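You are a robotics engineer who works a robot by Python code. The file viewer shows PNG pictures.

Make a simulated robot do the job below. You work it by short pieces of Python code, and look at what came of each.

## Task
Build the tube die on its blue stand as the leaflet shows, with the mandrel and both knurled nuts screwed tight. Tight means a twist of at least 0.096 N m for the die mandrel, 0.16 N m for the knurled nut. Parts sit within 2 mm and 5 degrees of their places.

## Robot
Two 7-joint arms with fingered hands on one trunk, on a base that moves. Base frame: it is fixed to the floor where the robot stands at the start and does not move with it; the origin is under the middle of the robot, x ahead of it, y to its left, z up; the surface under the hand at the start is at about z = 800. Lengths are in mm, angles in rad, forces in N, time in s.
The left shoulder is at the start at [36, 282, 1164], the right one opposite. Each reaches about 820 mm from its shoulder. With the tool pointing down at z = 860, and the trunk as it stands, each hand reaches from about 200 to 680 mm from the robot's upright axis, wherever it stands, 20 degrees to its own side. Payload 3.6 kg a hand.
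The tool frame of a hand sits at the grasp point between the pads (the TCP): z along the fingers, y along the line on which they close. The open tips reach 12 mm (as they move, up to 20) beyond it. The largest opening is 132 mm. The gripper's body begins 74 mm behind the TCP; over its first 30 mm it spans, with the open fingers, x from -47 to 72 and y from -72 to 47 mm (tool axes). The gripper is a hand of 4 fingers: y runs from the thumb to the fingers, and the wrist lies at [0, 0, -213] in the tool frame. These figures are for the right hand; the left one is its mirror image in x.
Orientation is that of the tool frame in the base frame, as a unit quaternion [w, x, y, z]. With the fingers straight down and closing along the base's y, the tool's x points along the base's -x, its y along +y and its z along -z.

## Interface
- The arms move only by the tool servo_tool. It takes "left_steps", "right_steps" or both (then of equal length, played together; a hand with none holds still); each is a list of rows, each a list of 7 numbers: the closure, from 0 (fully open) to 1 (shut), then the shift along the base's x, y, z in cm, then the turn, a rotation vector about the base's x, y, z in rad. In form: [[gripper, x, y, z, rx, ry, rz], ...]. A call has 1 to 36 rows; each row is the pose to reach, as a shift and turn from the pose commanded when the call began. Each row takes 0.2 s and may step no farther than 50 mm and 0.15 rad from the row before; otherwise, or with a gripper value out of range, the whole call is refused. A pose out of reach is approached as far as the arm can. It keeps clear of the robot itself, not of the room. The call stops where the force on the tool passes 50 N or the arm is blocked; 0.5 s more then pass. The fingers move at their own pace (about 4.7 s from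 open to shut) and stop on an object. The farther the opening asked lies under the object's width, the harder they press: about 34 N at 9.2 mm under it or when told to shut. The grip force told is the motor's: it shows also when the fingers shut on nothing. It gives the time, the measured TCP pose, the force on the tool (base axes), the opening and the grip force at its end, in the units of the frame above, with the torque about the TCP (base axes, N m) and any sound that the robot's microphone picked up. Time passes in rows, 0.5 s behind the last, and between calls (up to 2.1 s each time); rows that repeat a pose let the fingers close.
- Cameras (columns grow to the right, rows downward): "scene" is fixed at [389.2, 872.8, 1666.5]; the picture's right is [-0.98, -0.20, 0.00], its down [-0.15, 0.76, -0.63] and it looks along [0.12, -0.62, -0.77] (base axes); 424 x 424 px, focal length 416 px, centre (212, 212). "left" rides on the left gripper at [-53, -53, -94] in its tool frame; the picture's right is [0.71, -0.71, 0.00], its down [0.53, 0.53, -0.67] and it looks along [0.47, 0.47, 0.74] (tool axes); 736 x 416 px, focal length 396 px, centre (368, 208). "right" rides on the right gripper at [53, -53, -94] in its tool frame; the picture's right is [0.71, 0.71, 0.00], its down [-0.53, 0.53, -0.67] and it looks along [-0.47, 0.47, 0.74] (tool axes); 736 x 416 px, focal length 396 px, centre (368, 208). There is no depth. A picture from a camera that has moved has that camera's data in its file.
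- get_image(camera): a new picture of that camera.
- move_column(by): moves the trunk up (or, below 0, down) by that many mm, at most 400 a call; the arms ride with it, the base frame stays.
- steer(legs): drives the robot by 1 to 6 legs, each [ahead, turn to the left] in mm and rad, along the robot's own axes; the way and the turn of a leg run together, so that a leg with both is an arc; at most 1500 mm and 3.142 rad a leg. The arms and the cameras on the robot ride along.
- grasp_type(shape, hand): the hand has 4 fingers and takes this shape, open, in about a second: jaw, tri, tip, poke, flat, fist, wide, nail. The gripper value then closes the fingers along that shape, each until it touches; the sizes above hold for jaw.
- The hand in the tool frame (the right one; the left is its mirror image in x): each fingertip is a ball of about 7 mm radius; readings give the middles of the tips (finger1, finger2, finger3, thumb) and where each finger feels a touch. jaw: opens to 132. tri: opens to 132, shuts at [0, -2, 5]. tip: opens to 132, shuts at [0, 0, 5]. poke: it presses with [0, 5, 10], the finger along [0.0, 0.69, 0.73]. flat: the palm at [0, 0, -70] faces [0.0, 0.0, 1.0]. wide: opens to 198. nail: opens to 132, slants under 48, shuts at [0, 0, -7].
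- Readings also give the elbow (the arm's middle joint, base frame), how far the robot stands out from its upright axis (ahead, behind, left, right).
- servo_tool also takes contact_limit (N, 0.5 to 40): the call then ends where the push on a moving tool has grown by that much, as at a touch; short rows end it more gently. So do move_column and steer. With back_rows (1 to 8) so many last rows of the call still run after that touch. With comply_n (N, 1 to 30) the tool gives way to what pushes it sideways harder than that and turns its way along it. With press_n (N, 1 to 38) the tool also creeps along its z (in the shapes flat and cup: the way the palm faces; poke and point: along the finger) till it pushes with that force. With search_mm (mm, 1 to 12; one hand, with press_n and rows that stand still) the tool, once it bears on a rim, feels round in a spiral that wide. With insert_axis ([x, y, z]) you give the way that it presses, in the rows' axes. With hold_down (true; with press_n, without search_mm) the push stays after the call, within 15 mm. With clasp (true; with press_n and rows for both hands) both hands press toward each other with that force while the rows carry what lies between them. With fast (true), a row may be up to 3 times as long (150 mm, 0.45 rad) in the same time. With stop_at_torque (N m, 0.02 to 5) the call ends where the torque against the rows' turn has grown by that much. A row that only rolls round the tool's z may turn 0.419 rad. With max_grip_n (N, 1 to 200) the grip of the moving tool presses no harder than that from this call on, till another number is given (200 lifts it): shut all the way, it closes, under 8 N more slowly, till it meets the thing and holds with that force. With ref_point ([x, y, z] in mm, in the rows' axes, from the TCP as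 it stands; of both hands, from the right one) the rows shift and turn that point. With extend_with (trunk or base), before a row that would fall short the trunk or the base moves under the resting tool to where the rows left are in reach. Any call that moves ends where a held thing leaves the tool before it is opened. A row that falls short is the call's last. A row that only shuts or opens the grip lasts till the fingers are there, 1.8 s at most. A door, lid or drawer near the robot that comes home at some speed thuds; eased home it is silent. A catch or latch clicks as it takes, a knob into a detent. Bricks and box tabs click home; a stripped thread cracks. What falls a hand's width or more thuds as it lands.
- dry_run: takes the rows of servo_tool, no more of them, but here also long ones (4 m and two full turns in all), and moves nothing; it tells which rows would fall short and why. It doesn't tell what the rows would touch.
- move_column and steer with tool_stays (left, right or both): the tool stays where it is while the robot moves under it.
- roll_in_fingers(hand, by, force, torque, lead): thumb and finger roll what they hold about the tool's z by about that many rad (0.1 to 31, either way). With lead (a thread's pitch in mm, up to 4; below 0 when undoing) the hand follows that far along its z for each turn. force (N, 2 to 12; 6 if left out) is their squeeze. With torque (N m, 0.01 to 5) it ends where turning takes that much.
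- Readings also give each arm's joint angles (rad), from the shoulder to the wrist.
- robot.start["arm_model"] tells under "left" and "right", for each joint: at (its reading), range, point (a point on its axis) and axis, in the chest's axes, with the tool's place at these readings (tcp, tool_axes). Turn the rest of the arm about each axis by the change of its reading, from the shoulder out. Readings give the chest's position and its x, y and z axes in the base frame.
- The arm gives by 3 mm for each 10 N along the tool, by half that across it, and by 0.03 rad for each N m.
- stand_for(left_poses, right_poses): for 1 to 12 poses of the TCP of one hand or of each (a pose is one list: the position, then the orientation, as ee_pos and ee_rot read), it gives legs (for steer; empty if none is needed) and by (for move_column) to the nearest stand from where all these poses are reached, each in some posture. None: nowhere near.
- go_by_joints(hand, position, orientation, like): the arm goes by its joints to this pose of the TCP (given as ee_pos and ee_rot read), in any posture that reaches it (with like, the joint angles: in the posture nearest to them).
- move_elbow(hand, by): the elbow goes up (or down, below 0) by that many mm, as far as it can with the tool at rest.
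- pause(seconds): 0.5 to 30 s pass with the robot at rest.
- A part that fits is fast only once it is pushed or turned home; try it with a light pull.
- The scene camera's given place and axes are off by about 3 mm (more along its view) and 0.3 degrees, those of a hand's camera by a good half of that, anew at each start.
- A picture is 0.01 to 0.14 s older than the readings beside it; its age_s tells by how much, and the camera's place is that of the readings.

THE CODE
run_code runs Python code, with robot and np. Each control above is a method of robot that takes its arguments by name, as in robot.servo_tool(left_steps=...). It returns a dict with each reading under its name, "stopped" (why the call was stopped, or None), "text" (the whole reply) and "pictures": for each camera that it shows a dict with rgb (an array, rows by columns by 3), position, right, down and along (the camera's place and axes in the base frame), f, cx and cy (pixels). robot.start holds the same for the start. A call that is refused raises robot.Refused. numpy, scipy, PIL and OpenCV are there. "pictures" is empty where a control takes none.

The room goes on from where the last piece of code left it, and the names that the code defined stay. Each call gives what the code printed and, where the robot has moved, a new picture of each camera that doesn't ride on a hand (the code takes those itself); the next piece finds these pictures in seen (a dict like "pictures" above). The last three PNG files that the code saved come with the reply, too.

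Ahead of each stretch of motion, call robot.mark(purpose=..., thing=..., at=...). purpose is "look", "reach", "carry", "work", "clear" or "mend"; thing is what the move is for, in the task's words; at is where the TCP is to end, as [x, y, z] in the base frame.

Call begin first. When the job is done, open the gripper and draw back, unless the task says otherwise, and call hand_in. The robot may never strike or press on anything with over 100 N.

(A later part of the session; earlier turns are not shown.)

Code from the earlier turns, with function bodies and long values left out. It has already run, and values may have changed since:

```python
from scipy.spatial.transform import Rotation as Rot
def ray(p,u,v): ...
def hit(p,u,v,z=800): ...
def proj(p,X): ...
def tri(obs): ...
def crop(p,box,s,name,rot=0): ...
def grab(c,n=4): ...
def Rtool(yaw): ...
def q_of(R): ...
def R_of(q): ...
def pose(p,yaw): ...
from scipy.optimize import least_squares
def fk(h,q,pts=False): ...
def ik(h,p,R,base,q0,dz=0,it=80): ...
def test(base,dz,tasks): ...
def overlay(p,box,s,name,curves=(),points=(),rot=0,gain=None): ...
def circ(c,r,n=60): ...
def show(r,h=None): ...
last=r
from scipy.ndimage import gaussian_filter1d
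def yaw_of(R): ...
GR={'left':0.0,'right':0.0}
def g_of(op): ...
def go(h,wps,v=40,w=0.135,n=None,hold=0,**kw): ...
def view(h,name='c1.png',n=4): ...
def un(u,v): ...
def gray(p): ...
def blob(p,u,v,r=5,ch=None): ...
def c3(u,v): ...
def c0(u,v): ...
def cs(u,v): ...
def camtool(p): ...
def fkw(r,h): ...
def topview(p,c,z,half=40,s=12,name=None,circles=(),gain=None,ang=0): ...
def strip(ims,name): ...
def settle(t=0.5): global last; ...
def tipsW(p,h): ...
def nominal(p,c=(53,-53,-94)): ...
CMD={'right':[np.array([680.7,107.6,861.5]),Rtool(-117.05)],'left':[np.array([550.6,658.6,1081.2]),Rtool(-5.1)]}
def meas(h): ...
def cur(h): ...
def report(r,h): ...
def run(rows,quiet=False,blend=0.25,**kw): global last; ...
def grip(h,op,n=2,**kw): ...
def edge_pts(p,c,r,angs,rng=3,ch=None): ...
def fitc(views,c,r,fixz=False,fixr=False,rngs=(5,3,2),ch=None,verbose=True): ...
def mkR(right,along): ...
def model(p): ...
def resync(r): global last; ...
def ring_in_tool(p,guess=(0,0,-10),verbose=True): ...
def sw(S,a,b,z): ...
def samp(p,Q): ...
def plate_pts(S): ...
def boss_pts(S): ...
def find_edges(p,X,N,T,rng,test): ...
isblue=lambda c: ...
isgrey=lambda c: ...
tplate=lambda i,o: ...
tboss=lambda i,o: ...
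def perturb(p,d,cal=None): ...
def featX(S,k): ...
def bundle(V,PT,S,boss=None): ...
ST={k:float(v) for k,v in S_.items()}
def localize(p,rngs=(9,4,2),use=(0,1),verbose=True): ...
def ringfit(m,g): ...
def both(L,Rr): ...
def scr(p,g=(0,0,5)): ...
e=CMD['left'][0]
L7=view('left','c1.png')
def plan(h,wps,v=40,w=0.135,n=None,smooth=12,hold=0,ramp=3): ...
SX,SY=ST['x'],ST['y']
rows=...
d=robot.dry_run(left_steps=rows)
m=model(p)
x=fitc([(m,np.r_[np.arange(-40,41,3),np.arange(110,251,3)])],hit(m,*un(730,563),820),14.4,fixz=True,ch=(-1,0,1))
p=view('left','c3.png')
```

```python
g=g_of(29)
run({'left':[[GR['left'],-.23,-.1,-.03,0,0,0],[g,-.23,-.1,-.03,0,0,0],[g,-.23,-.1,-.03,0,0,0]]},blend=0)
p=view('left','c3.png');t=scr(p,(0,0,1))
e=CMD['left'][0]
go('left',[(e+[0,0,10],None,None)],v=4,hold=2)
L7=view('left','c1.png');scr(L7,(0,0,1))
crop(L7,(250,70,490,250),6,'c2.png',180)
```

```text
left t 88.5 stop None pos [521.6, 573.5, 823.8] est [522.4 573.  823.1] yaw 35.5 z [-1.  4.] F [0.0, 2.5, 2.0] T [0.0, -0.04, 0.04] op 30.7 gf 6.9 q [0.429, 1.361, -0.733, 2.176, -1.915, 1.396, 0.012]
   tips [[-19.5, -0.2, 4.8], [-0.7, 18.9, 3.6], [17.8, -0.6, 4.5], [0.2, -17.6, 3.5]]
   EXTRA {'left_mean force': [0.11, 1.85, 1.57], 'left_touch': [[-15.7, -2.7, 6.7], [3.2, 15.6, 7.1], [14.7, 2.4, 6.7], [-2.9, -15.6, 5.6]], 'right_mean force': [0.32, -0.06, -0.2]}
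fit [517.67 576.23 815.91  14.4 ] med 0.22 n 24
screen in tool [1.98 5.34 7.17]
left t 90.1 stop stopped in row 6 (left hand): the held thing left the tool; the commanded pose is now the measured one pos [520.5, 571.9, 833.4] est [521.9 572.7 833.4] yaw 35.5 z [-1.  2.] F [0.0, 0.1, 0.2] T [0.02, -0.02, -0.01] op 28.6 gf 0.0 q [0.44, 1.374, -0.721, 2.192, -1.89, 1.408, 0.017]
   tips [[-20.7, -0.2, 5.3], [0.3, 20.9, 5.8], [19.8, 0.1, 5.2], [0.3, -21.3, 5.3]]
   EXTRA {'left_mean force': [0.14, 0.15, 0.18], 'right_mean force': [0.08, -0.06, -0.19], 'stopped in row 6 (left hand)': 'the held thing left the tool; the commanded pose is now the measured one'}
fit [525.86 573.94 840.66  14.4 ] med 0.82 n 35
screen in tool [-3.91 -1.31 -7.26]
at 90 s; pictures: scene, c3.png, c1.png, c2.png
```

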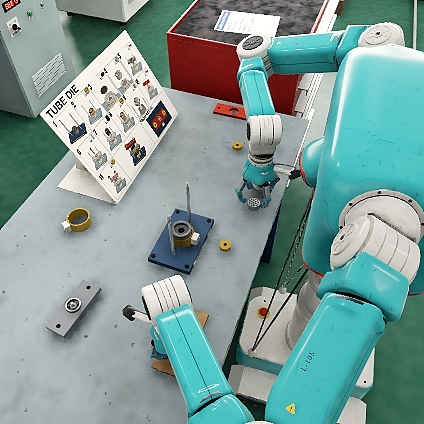

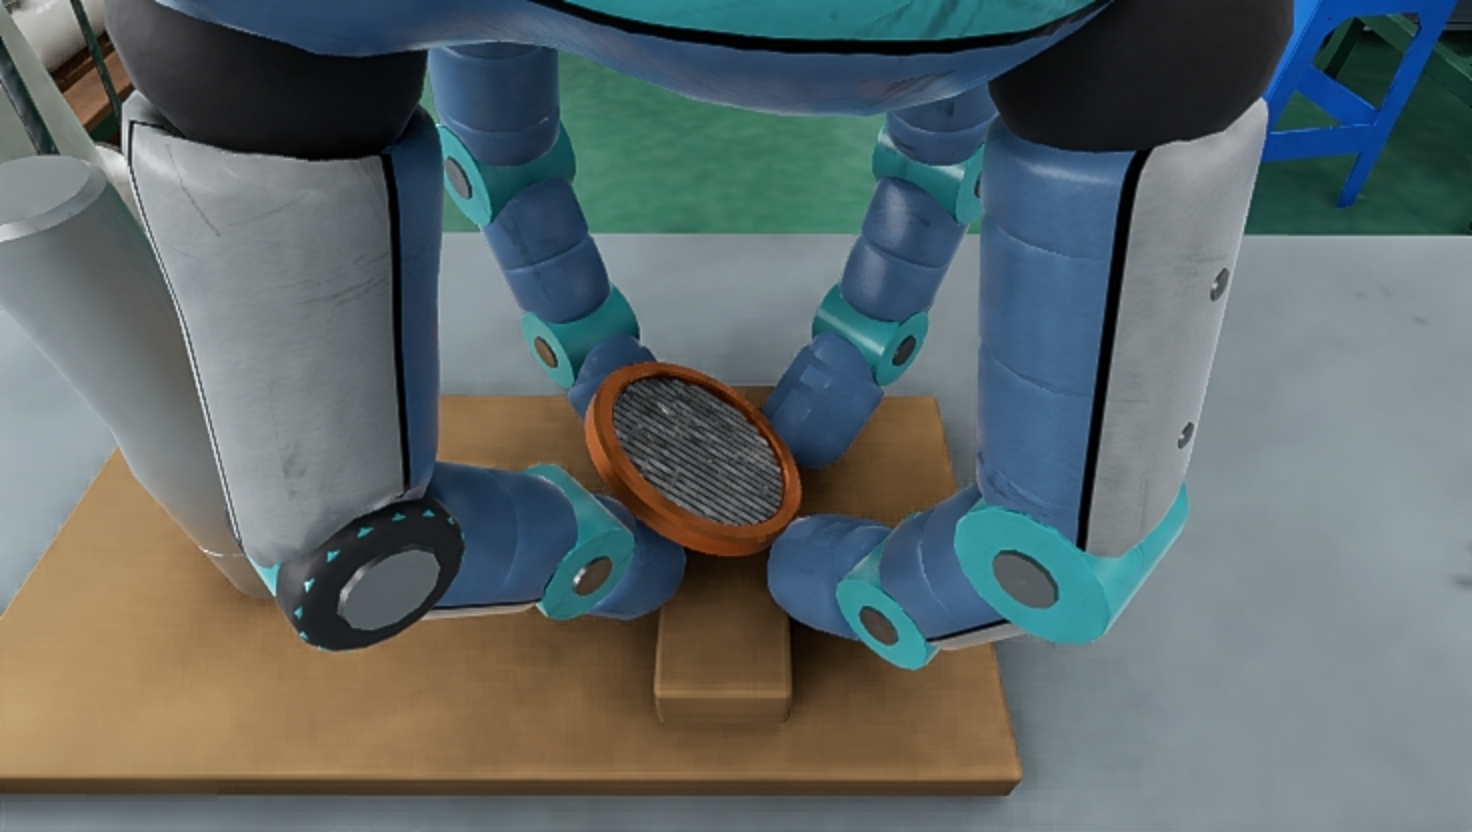

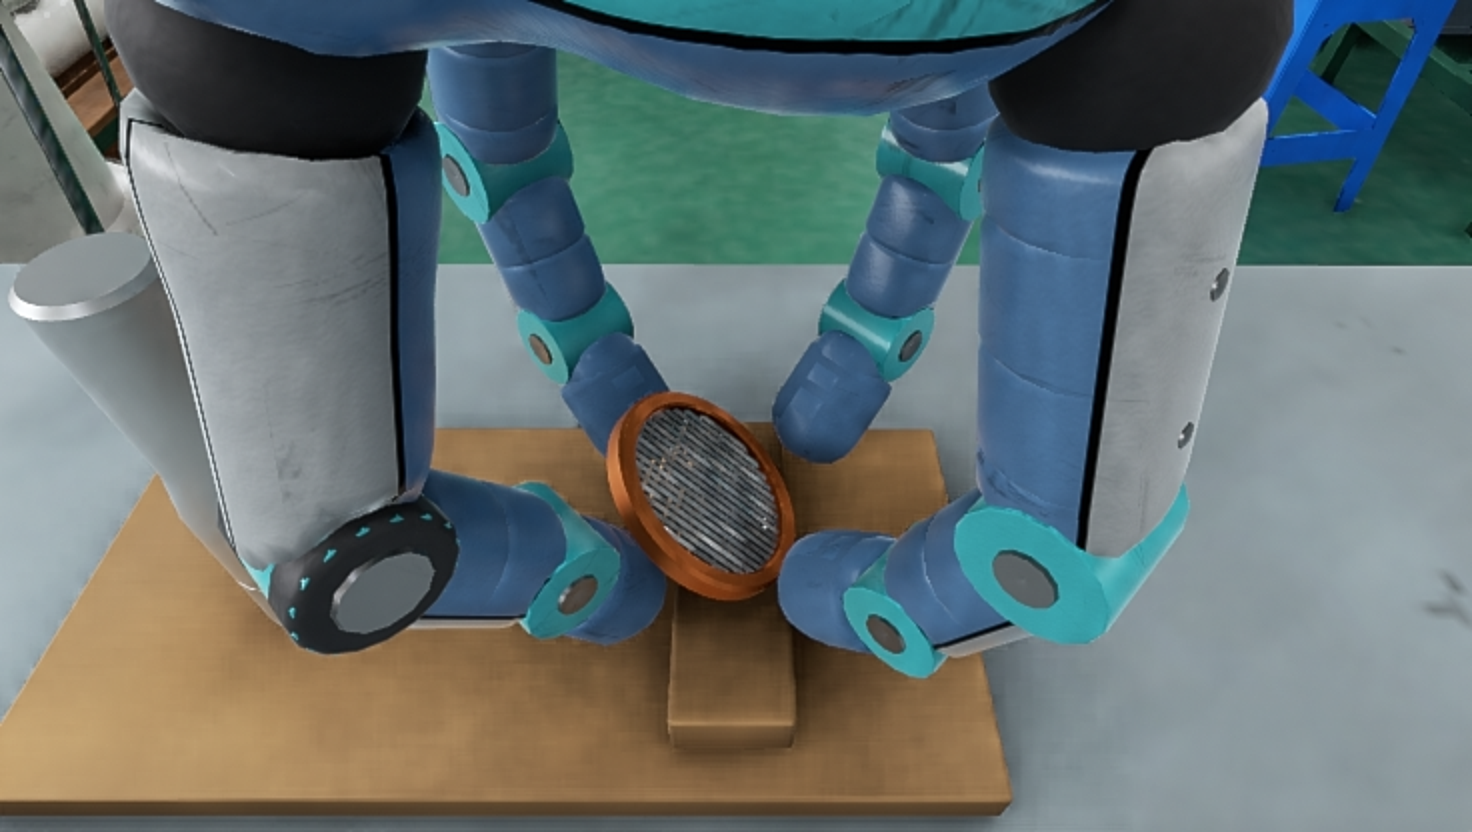

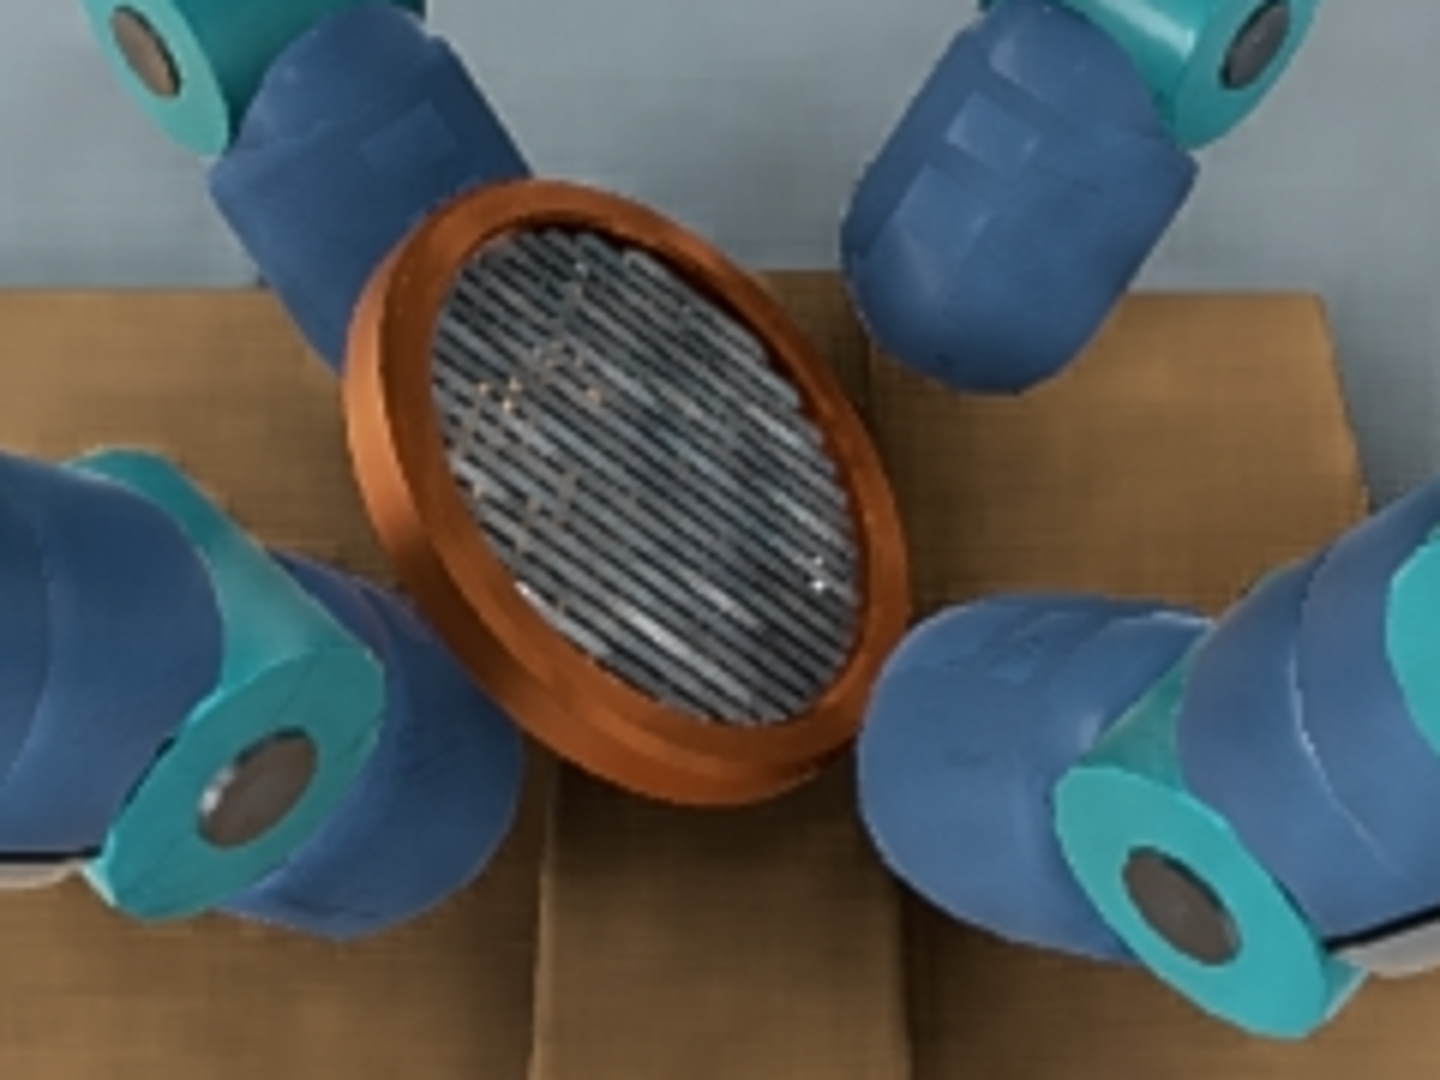

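```python
def fit_tilt(m,c,n,r,ch,rngs=(8,4,2),angs=np.arange(0,360,4)):
    x=np.r_[c,np.array(n[:2])/n[2]].astype(float);t=np.radians(angs)
    def geo(x):
        n=np.r_[x[3:],1];n/=np.linalg.norm(n);u=np.cross([0,1,0],n);u/=np.linalg.norm(u);v=np.cross(n,u)
        D=np.outer(np.cos(t),u)+np.outer(np.sin(t),v);return x[:3]+r*D,D,np.cross(n,D),n
    for rng in rngs:
        X,D,T,n=geo(x);uv=proj(m,X);tg=proj(m,X+.01*T)-uv;ou=proj(m,X+.01*D)-uv
        nn=np.c_[tg[:,1],-tg[:,0]];nn/=np.linalg.norm(nn,axis=1)[:,None];nn*=np.sign((nn*ou).sum(1))[:,None]
        s=np.arange(-rng-1.5,rng+1.51,.1);Q=uv[:,None]+s[None,:,None]*nn[:,None]
        G=-gaussian_filter1d(samp(m,Q),5,axis=1,order=1,mode='nearest')[:,15:-15]@np.array(ch,float);Q=Q[:,15:-15]
        i=G.argmax(1);ok=(i>1)&(i<G.shape[1]-2)&(G.max(1)>.3);q=Q[np.arange(len(i)),i]
        s=least_squares(lambda x:((proj(m,geo(x)[0])-q)*nn).sum(1)[ok],x,loss='soft_l1',f_scale=.3);x=s.x
    X,D,T,n=geo(x);print('tilt fit',x[:3],n,'deg',np.degrees(np.arccos(n[2])).round(1),np.median(np.abs(s.fun)).round(2),ok.sum());return x[:3],n,X
p=view('left','c3.png');m=model(p)
c,n,X=fit_tilt(m,hit(m,*un(708,490),830),[-.2,.6,.77],14.4,(-1,0,1),rngs=(12,8,4,2))
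overlay(m,(250,70,490,250),5,'c2.png',[X],rot=180)
dn=np.array([0,0,-1.]);dn-=n*(dn@n);dn/=np.linalg.norm(dn);low=c+17*dn-3.5*n;print('low edge',low,'TCP',CMD['left'][0])
for a in [(680,423),(782,423),(668,726),(795,724)]: print('bar',hit(m,*un(*a),816.5))
```

```text
tilt fit [523.25 570.59 830.48] [0.09 0.66 0.75] deg 41.6 0.29 90
low edge [524.7  580.87 816.56] TCP [521.91 572.75 833.4 ]
bar [497.17 567.98 816.5 ]
bar [500.31 586.95 816.5 ]
bar [553.42 559.64 816.5 ]
bar [556.06 577.31 816.5 ]
at 90 s; pictures: c3.png, c2.png
```

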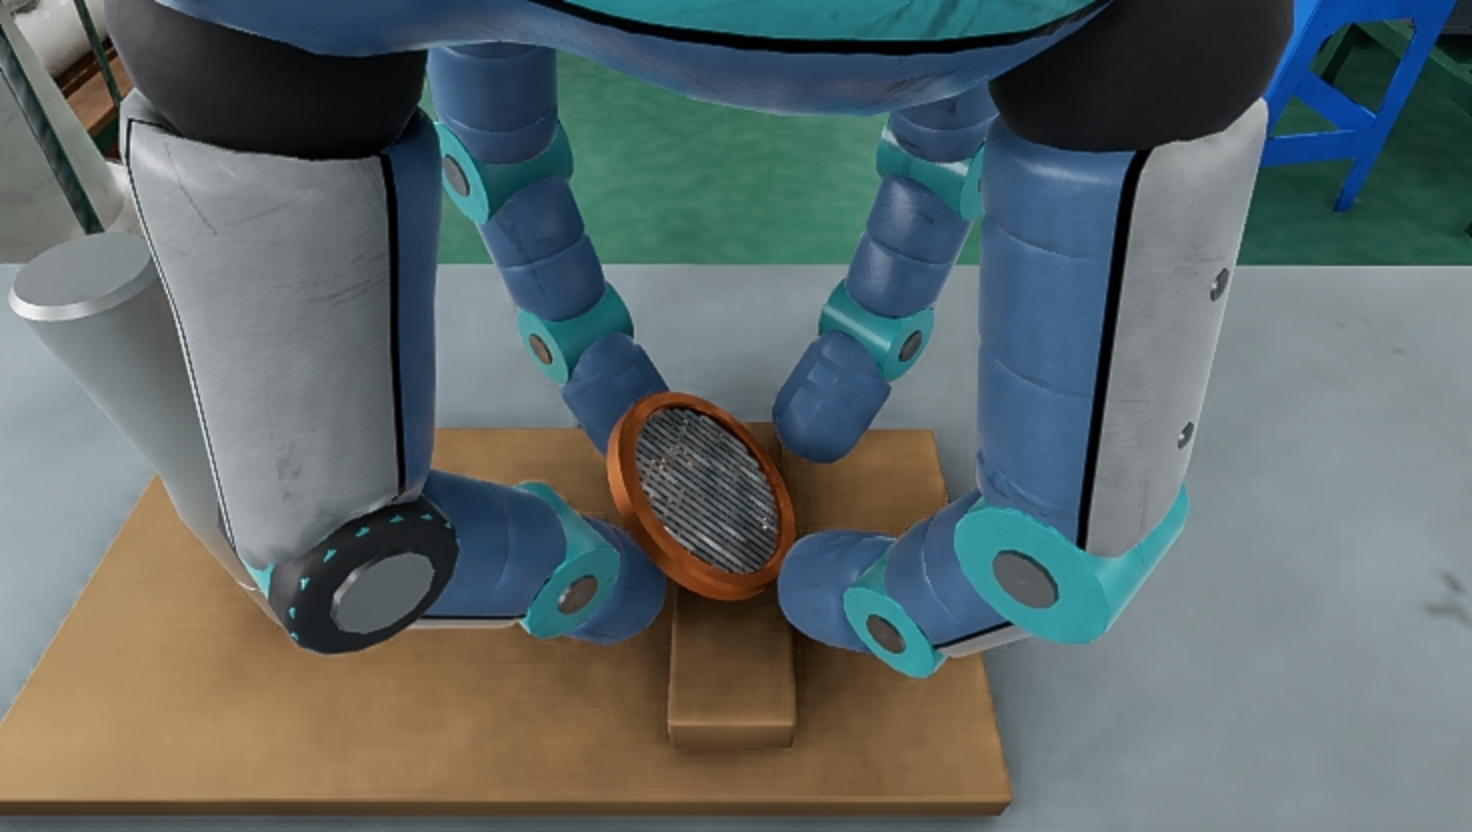

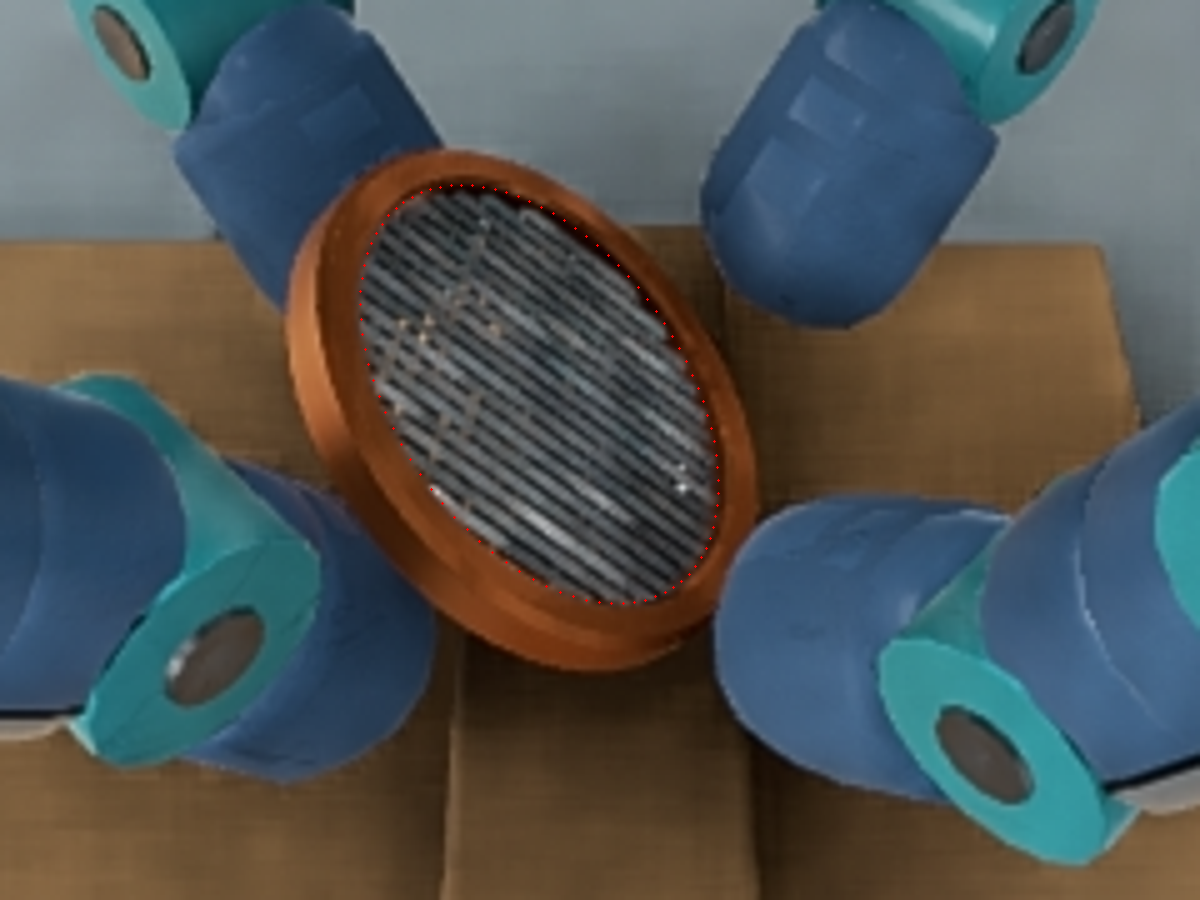

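```python
robot.mark(purpose='mend',thing='screen',at=[524,574.7,825])
go('left',[([523.5,575.5,828.5],None,33),([524,574.7,825],None,37.5)],v=2)
p=view('left','c1.png');t=scr(p,(0,0,5))
```

```text
left t 92.2 stop None pos [523.4, 574.6, 825.3] est [523.8 574.7 825.1] yaw 35.6 z [-1.  2.] F [0.7, -0.2, -0.1] T [0.03, 0.01, -0.03] op 37.2 gf 0.0 q [0.433, 1.363, -0.73, 2.169, -1.908, 1.398, 0.003]
   tips [[-25.6, 0.6, 6.1], [-0.3, 25.3, 5.0], [25.3, 0.4, 5.0], [0.2, -25.6, 5.5]]
fit [523.33 575.2  820.56  14.4 ] med 0.1 n 120
screen in tool [0.12 0.73 4.52]
at 92 s; pictures: scene, c1.png
```

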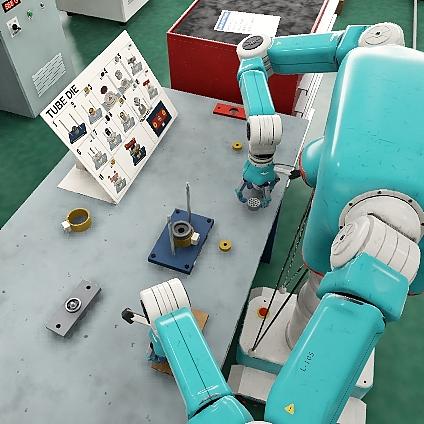

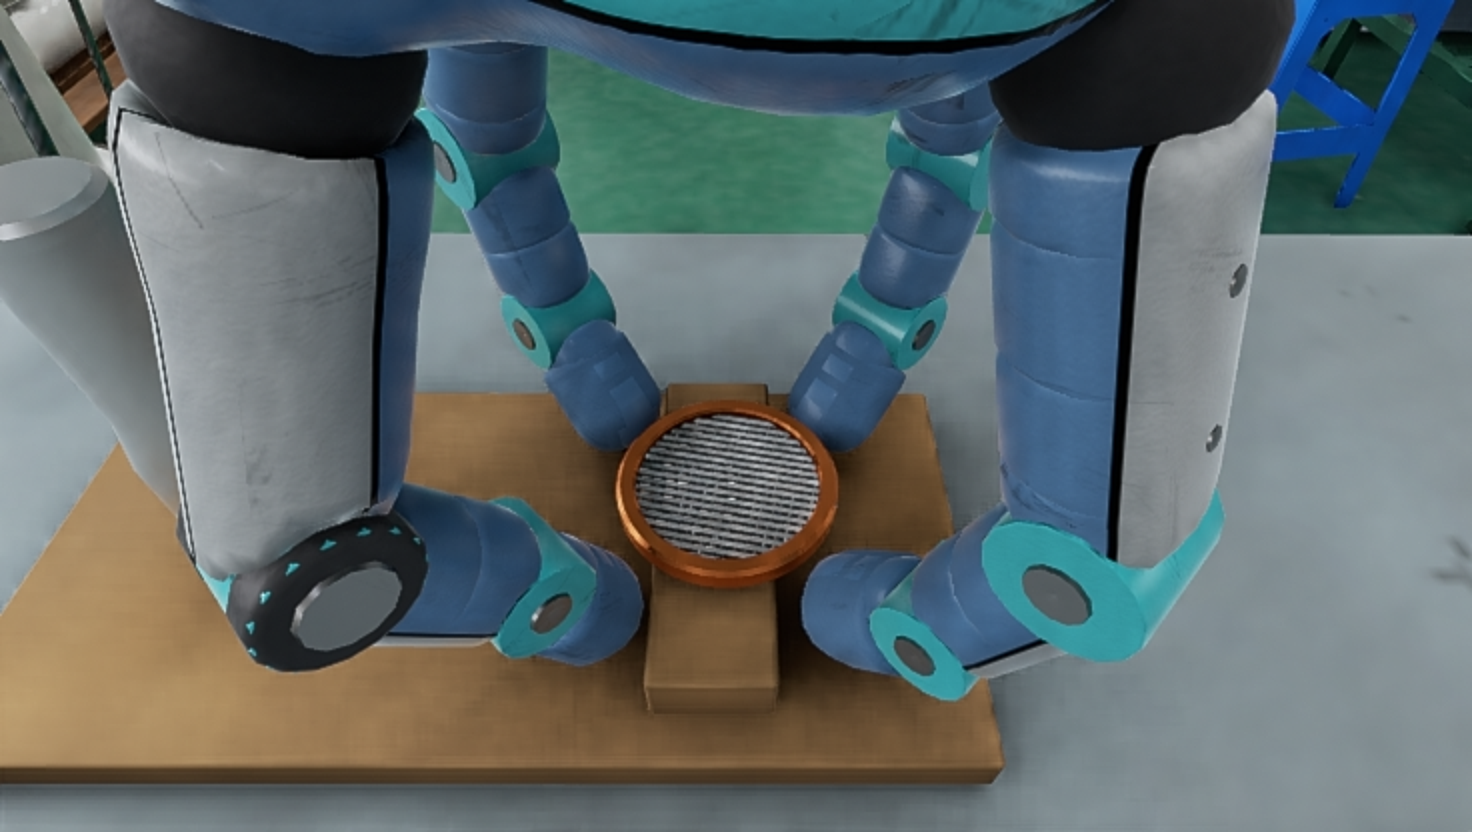

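```python
robot.mark(purpose='mend',thing='screen',at=[523.5,575,845])
go('left',[([523.5,575,845],None,44)],v=8)
def shape(h,s):
    global last
    r=robot.grasp_type(shape=s,hand=h);last=r;GR[h]=0.;report(r,h);return r
shape('left','nail')
grip('left',46,2)
p=view('left','c1.png');S5=grab('scene',4);crop(S5,(100,260,230,400),7,'c2.png')
```

```text
left t 93.5 stop None pos [523.9, 573.5, 844.6] est [523.6 574.6 844.9] yaw 35.6 z [-1.  2.] F [0.0, 1.1, 0.0] T [-0.01, 0.03, -0.01] op 43.6 gf 0.0 q [0.452, 1.395, -0.702, 2.199, -1.857, 1.421, 0.012]
   tips [[-29.1, -0.2, 6.3], [-0.4, 29.3, 4.9], [29.2, 0.5, 4.8], [0.3, -28.6, 5.5]]
left t 94.4 stop None pos [524.0, 573.4, 844.4] est [523.6 574.6 844.9] yaw 35.6 z [-1.  2.] F [0.0, 0.1, 0.0] T [0.01, -0.04, -0.02] op 127.0 gf 0.0 q [0.452, 1.395, -0.702, 2.199, -1.857, 1.421, 0.012]
   tips [[-92.7, 0.7, -7.0], [-0.6, 72.5, 6.6], [88.6, 0.2, -3.8], [-0.3, -71.2, 5.7]]
left t 96.9 stop None pos [524.0, 573.4, 844.4] est [523.6 574.6 844.9] yaw 35.6 z [-1.  2.] F [-0.7, 0.1, 0.5] T [0.0, 0.01, 0.0] op 46.5 gf 0.1 q [0.452, 1.395, -0.702, 2.199, -1.857, 1.421, 0.012]
   tips [[-92.8, 0.1, -6.3], [0.1, 28.1, -6.1], [94.3, -0.4, -6.7], [0.3, -30.6, -6.7]]
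   EXTRA {'left_mean force': [0.03, -0.1, 0.05], 'right_mean force': [0.13, -0.1, -0.03]}
at 97 s; pictures: scene, c1.png, c2.png
```

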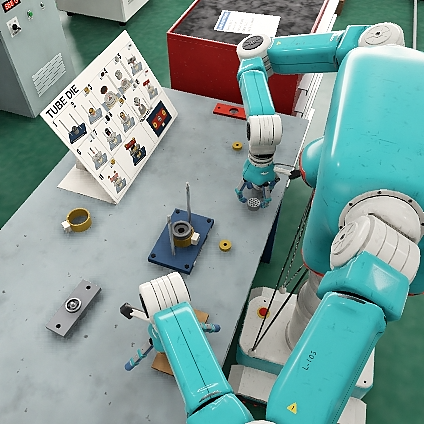

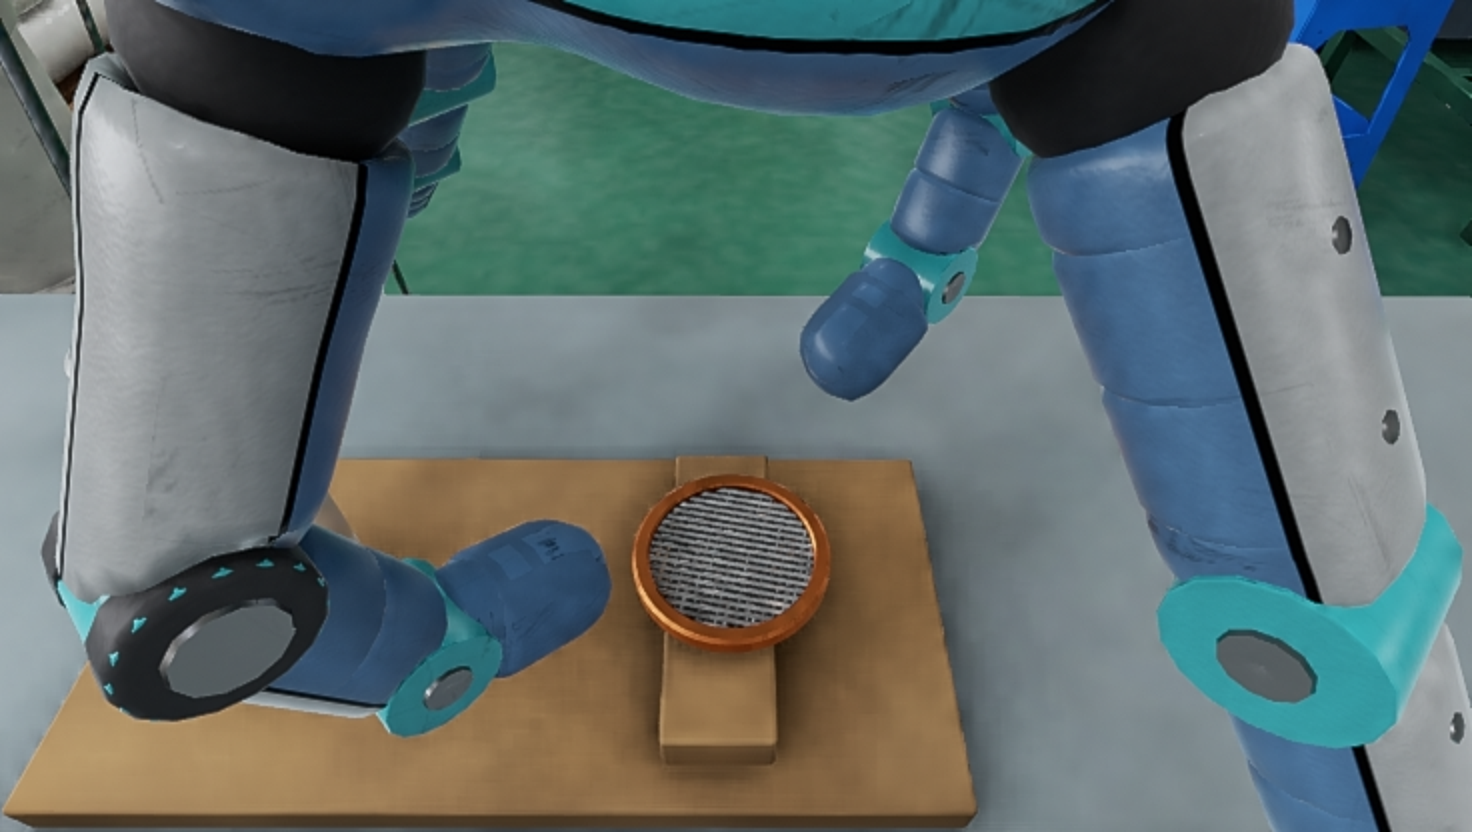

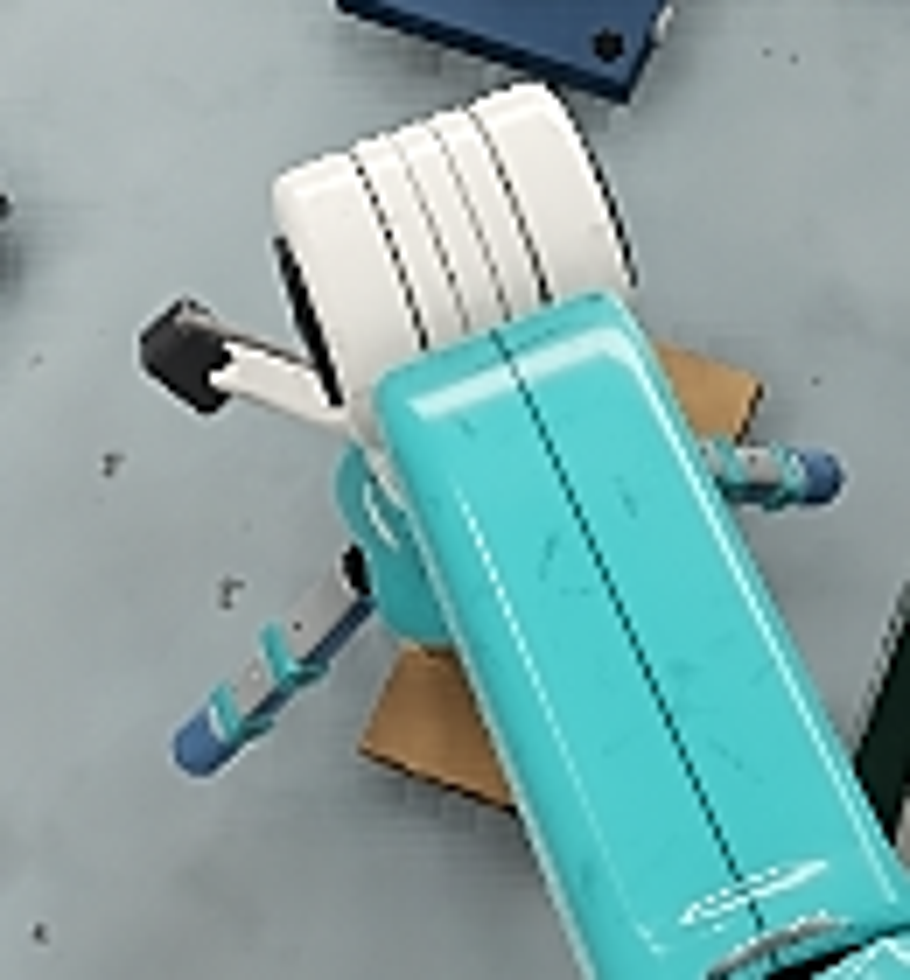

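```python
t=scr(p,(0,0,24));e,R=p['ee'];c=e+R.apply(t+[0.6,0.6,0])
robot.mark(purpose='mend',thing='screen',at=[c[0],c[1],816])
go('left',[([c[0],c[1],826],15,None),([c[0],c[1],816],15,None)],v=6,contact_limit=3)
p=view('left','c3.png');t=scr(p,(0,0,-4))
if not last['stopped']:
    grip('left',35,2,max_grip_n=5)
    p=view('left','c1.png');t=scr(p,(0,0,-4));crop(p,(250,90,490,270),6,'c2.png',180)
```

```text
fit [523.7  575.6  820.19  14.4 ] med 0.11 n 120
screen in tool [-0.63  0.7  24.71]
left t 98.7 stop None pos [522.3, 574.5, 816.0] est [522.7 575.4 816. ] yaw 15.2 z [-4.  1.] F [-0.1, -0.6, -0.7] T [-0.01, -0.03, -0.01] op 47.4 gf 0.1 q [0.442, 1.363, -0.773, 2.155, -1.92, 1.368, -0.354]
   tips [[-92.8, 0.1, -6.3], [-0.1, 28.9, -7.1], [93.0, -0.4, -6.5], [-0.1, -29.1, -6.8]]
fit [522.9  574.13 820.97  14.4 ] med 0.2 n 119
screen in tool [ 0.16 -1.29 -4.97]
left t 100.0 stop None pos [522.4, 574.5, 816.2] est [522.7 575.4 816. ] yaw 15.2 z [-3.  4.] F [0.4, 0.0, -0.5] T [0.0, 0.02, 0.02] op 35.2 gf 0.0 q [0.442, 1.363, -0.771, 2.155, -1.92, 1.367, -0.354]
   tips [[-89.8, 0.9, -4.6], [0.1, 23.8, -6.7], [90.9, 0.1, -4.6], [0.6, -24.0, -7.5]]
   EXTRA {'left_mean force': [0.11, -0.09, -0.11], 'right_mean force': [-0.09, 0.07, -0.18]}
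fit [523.09 573.84 821.14  14.4 ] med 0.2 n 120
screen in tool [ 0.06 -1.62 -5.14]
at 100 s; pictures: scene, c3.png, c1.png, c2.png
```

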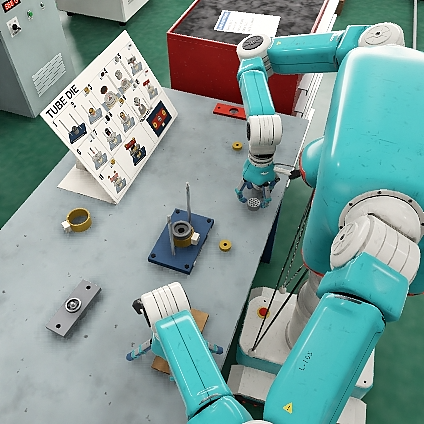

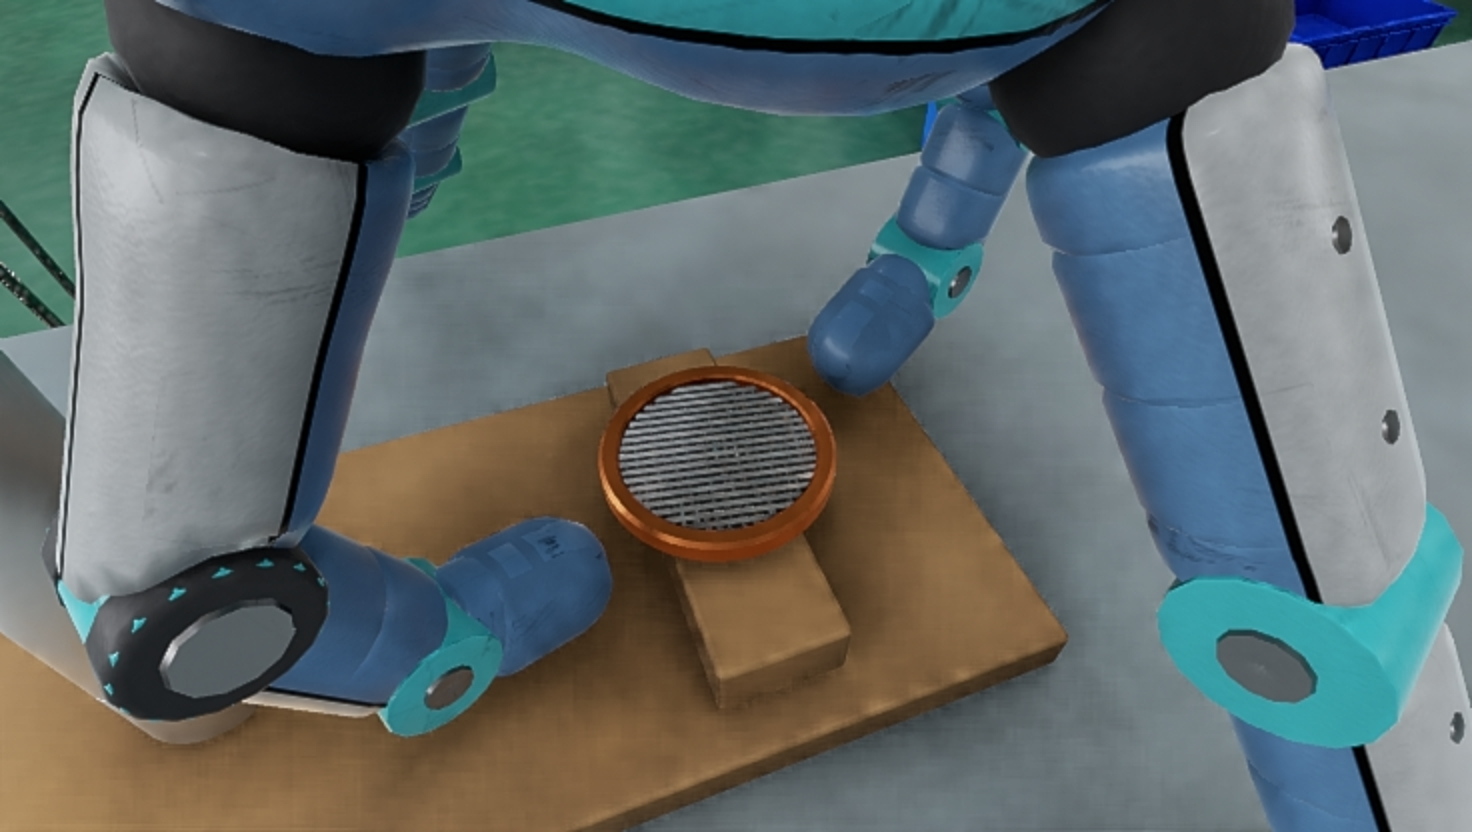

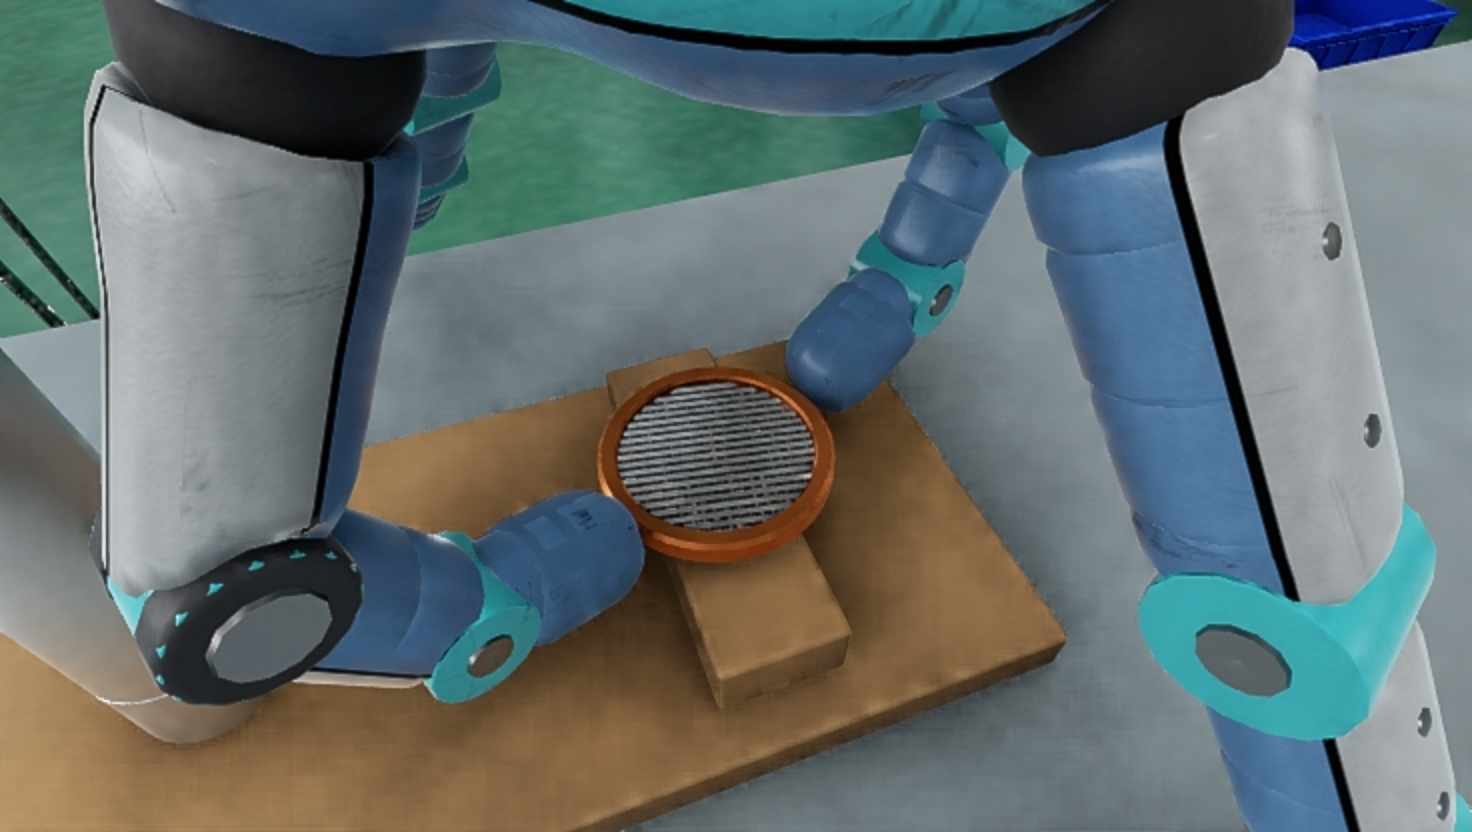

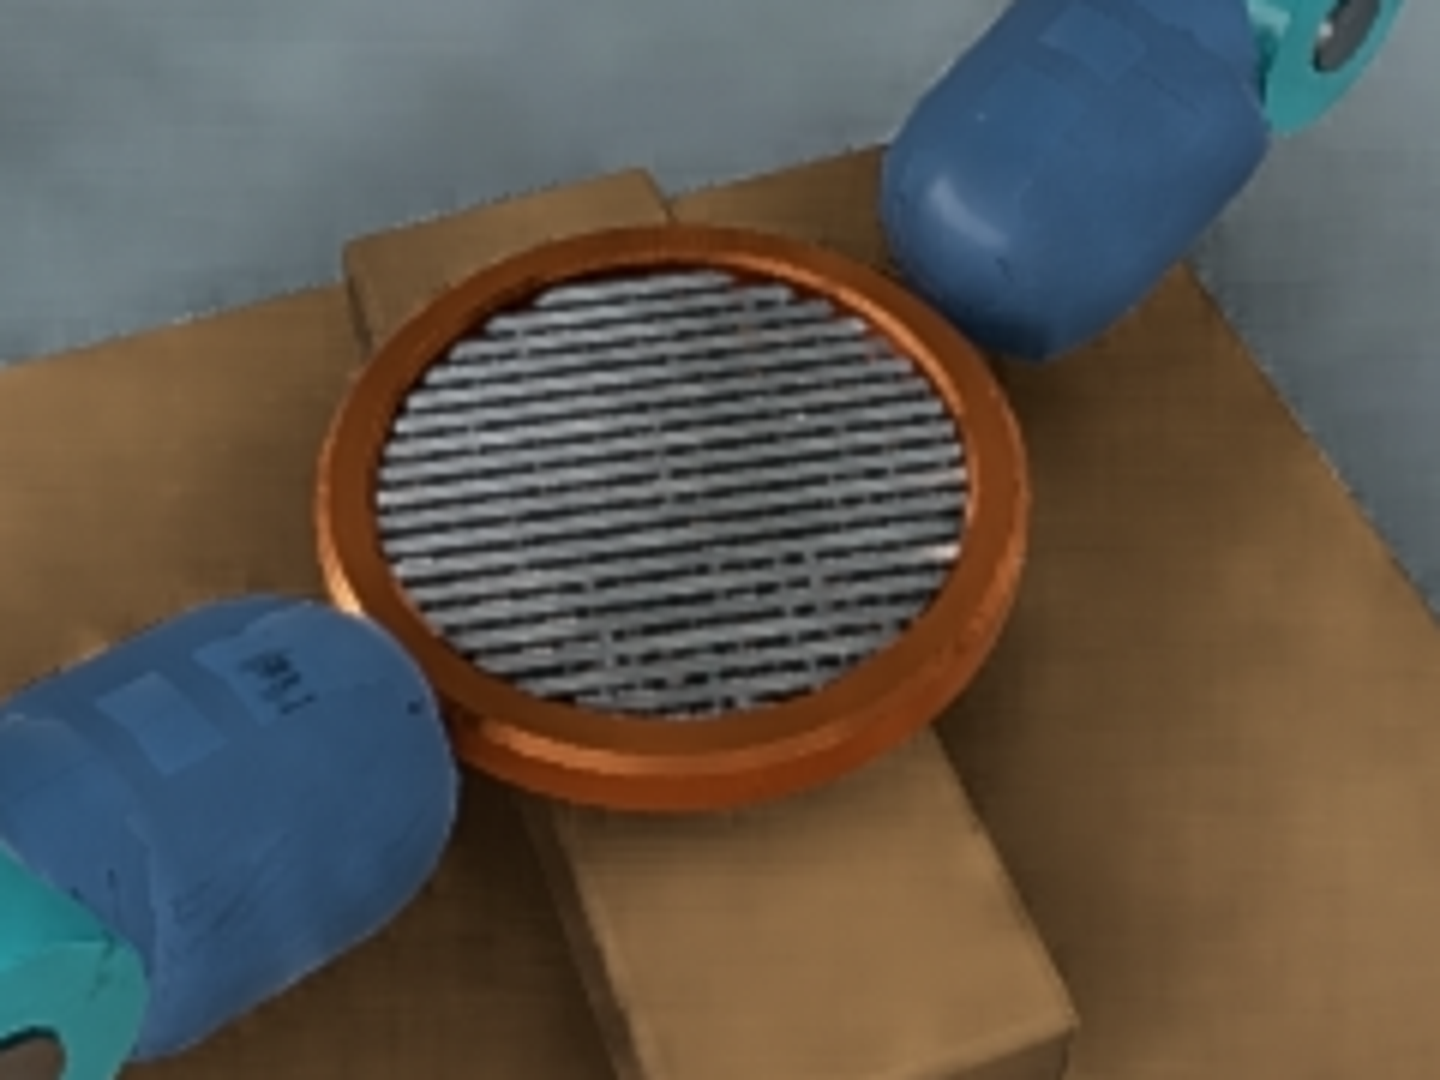

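```python
grip('left',27,2,max_grip_n=5)
p=view('left','c1.png');t=scr(p,(0,0,-4));crop(p,(250,90,490,270),6,'c2.png',180)
m=model(p);e,R=p['ee'];fit_tilt(m,e+R.apply(t),[0,0,1],14.4,(-1,0,1));
```

```text
left t 101.2 stop None pos [522.1, 574.2, 816.4] est [522.7 575.4 816. ] yaw 15.2 z [-3.  4.] F [0.0, 0.1, 1.4] T [0.03, 0.0, 0.02] op 30.6 gf 5.0 q [0.442, 1.363, -0.771, 2.157, -1.922, 1.367, -0.353]
   tips [[-84.1, -0.5, -0.3], [0.4, 21.4, -7.7], [85.2, 0.4, -0.7], [0.2, -21.1, -7.5]]
   EXTRA {'left_mean force': [-0.16, 0.16, 0.42], 'left_touch': [None, [0.0, 17.7, -6.3], None, [0.2, -16.7, -6.3]], 'right_mean force': [0.01, 0.18, 0.14]}
fit [522.95 574.73 820.94  14.4 ] med 0.2 n 111
screen in tool [-0.04 -0.73 -4.94]
tilt fit [523.17 574.65 821.2 ] [-0.    0.02  1.  ] deg 1.1 0.16 83
at 101 s; pictures: scene, c1.png, c2.png
```

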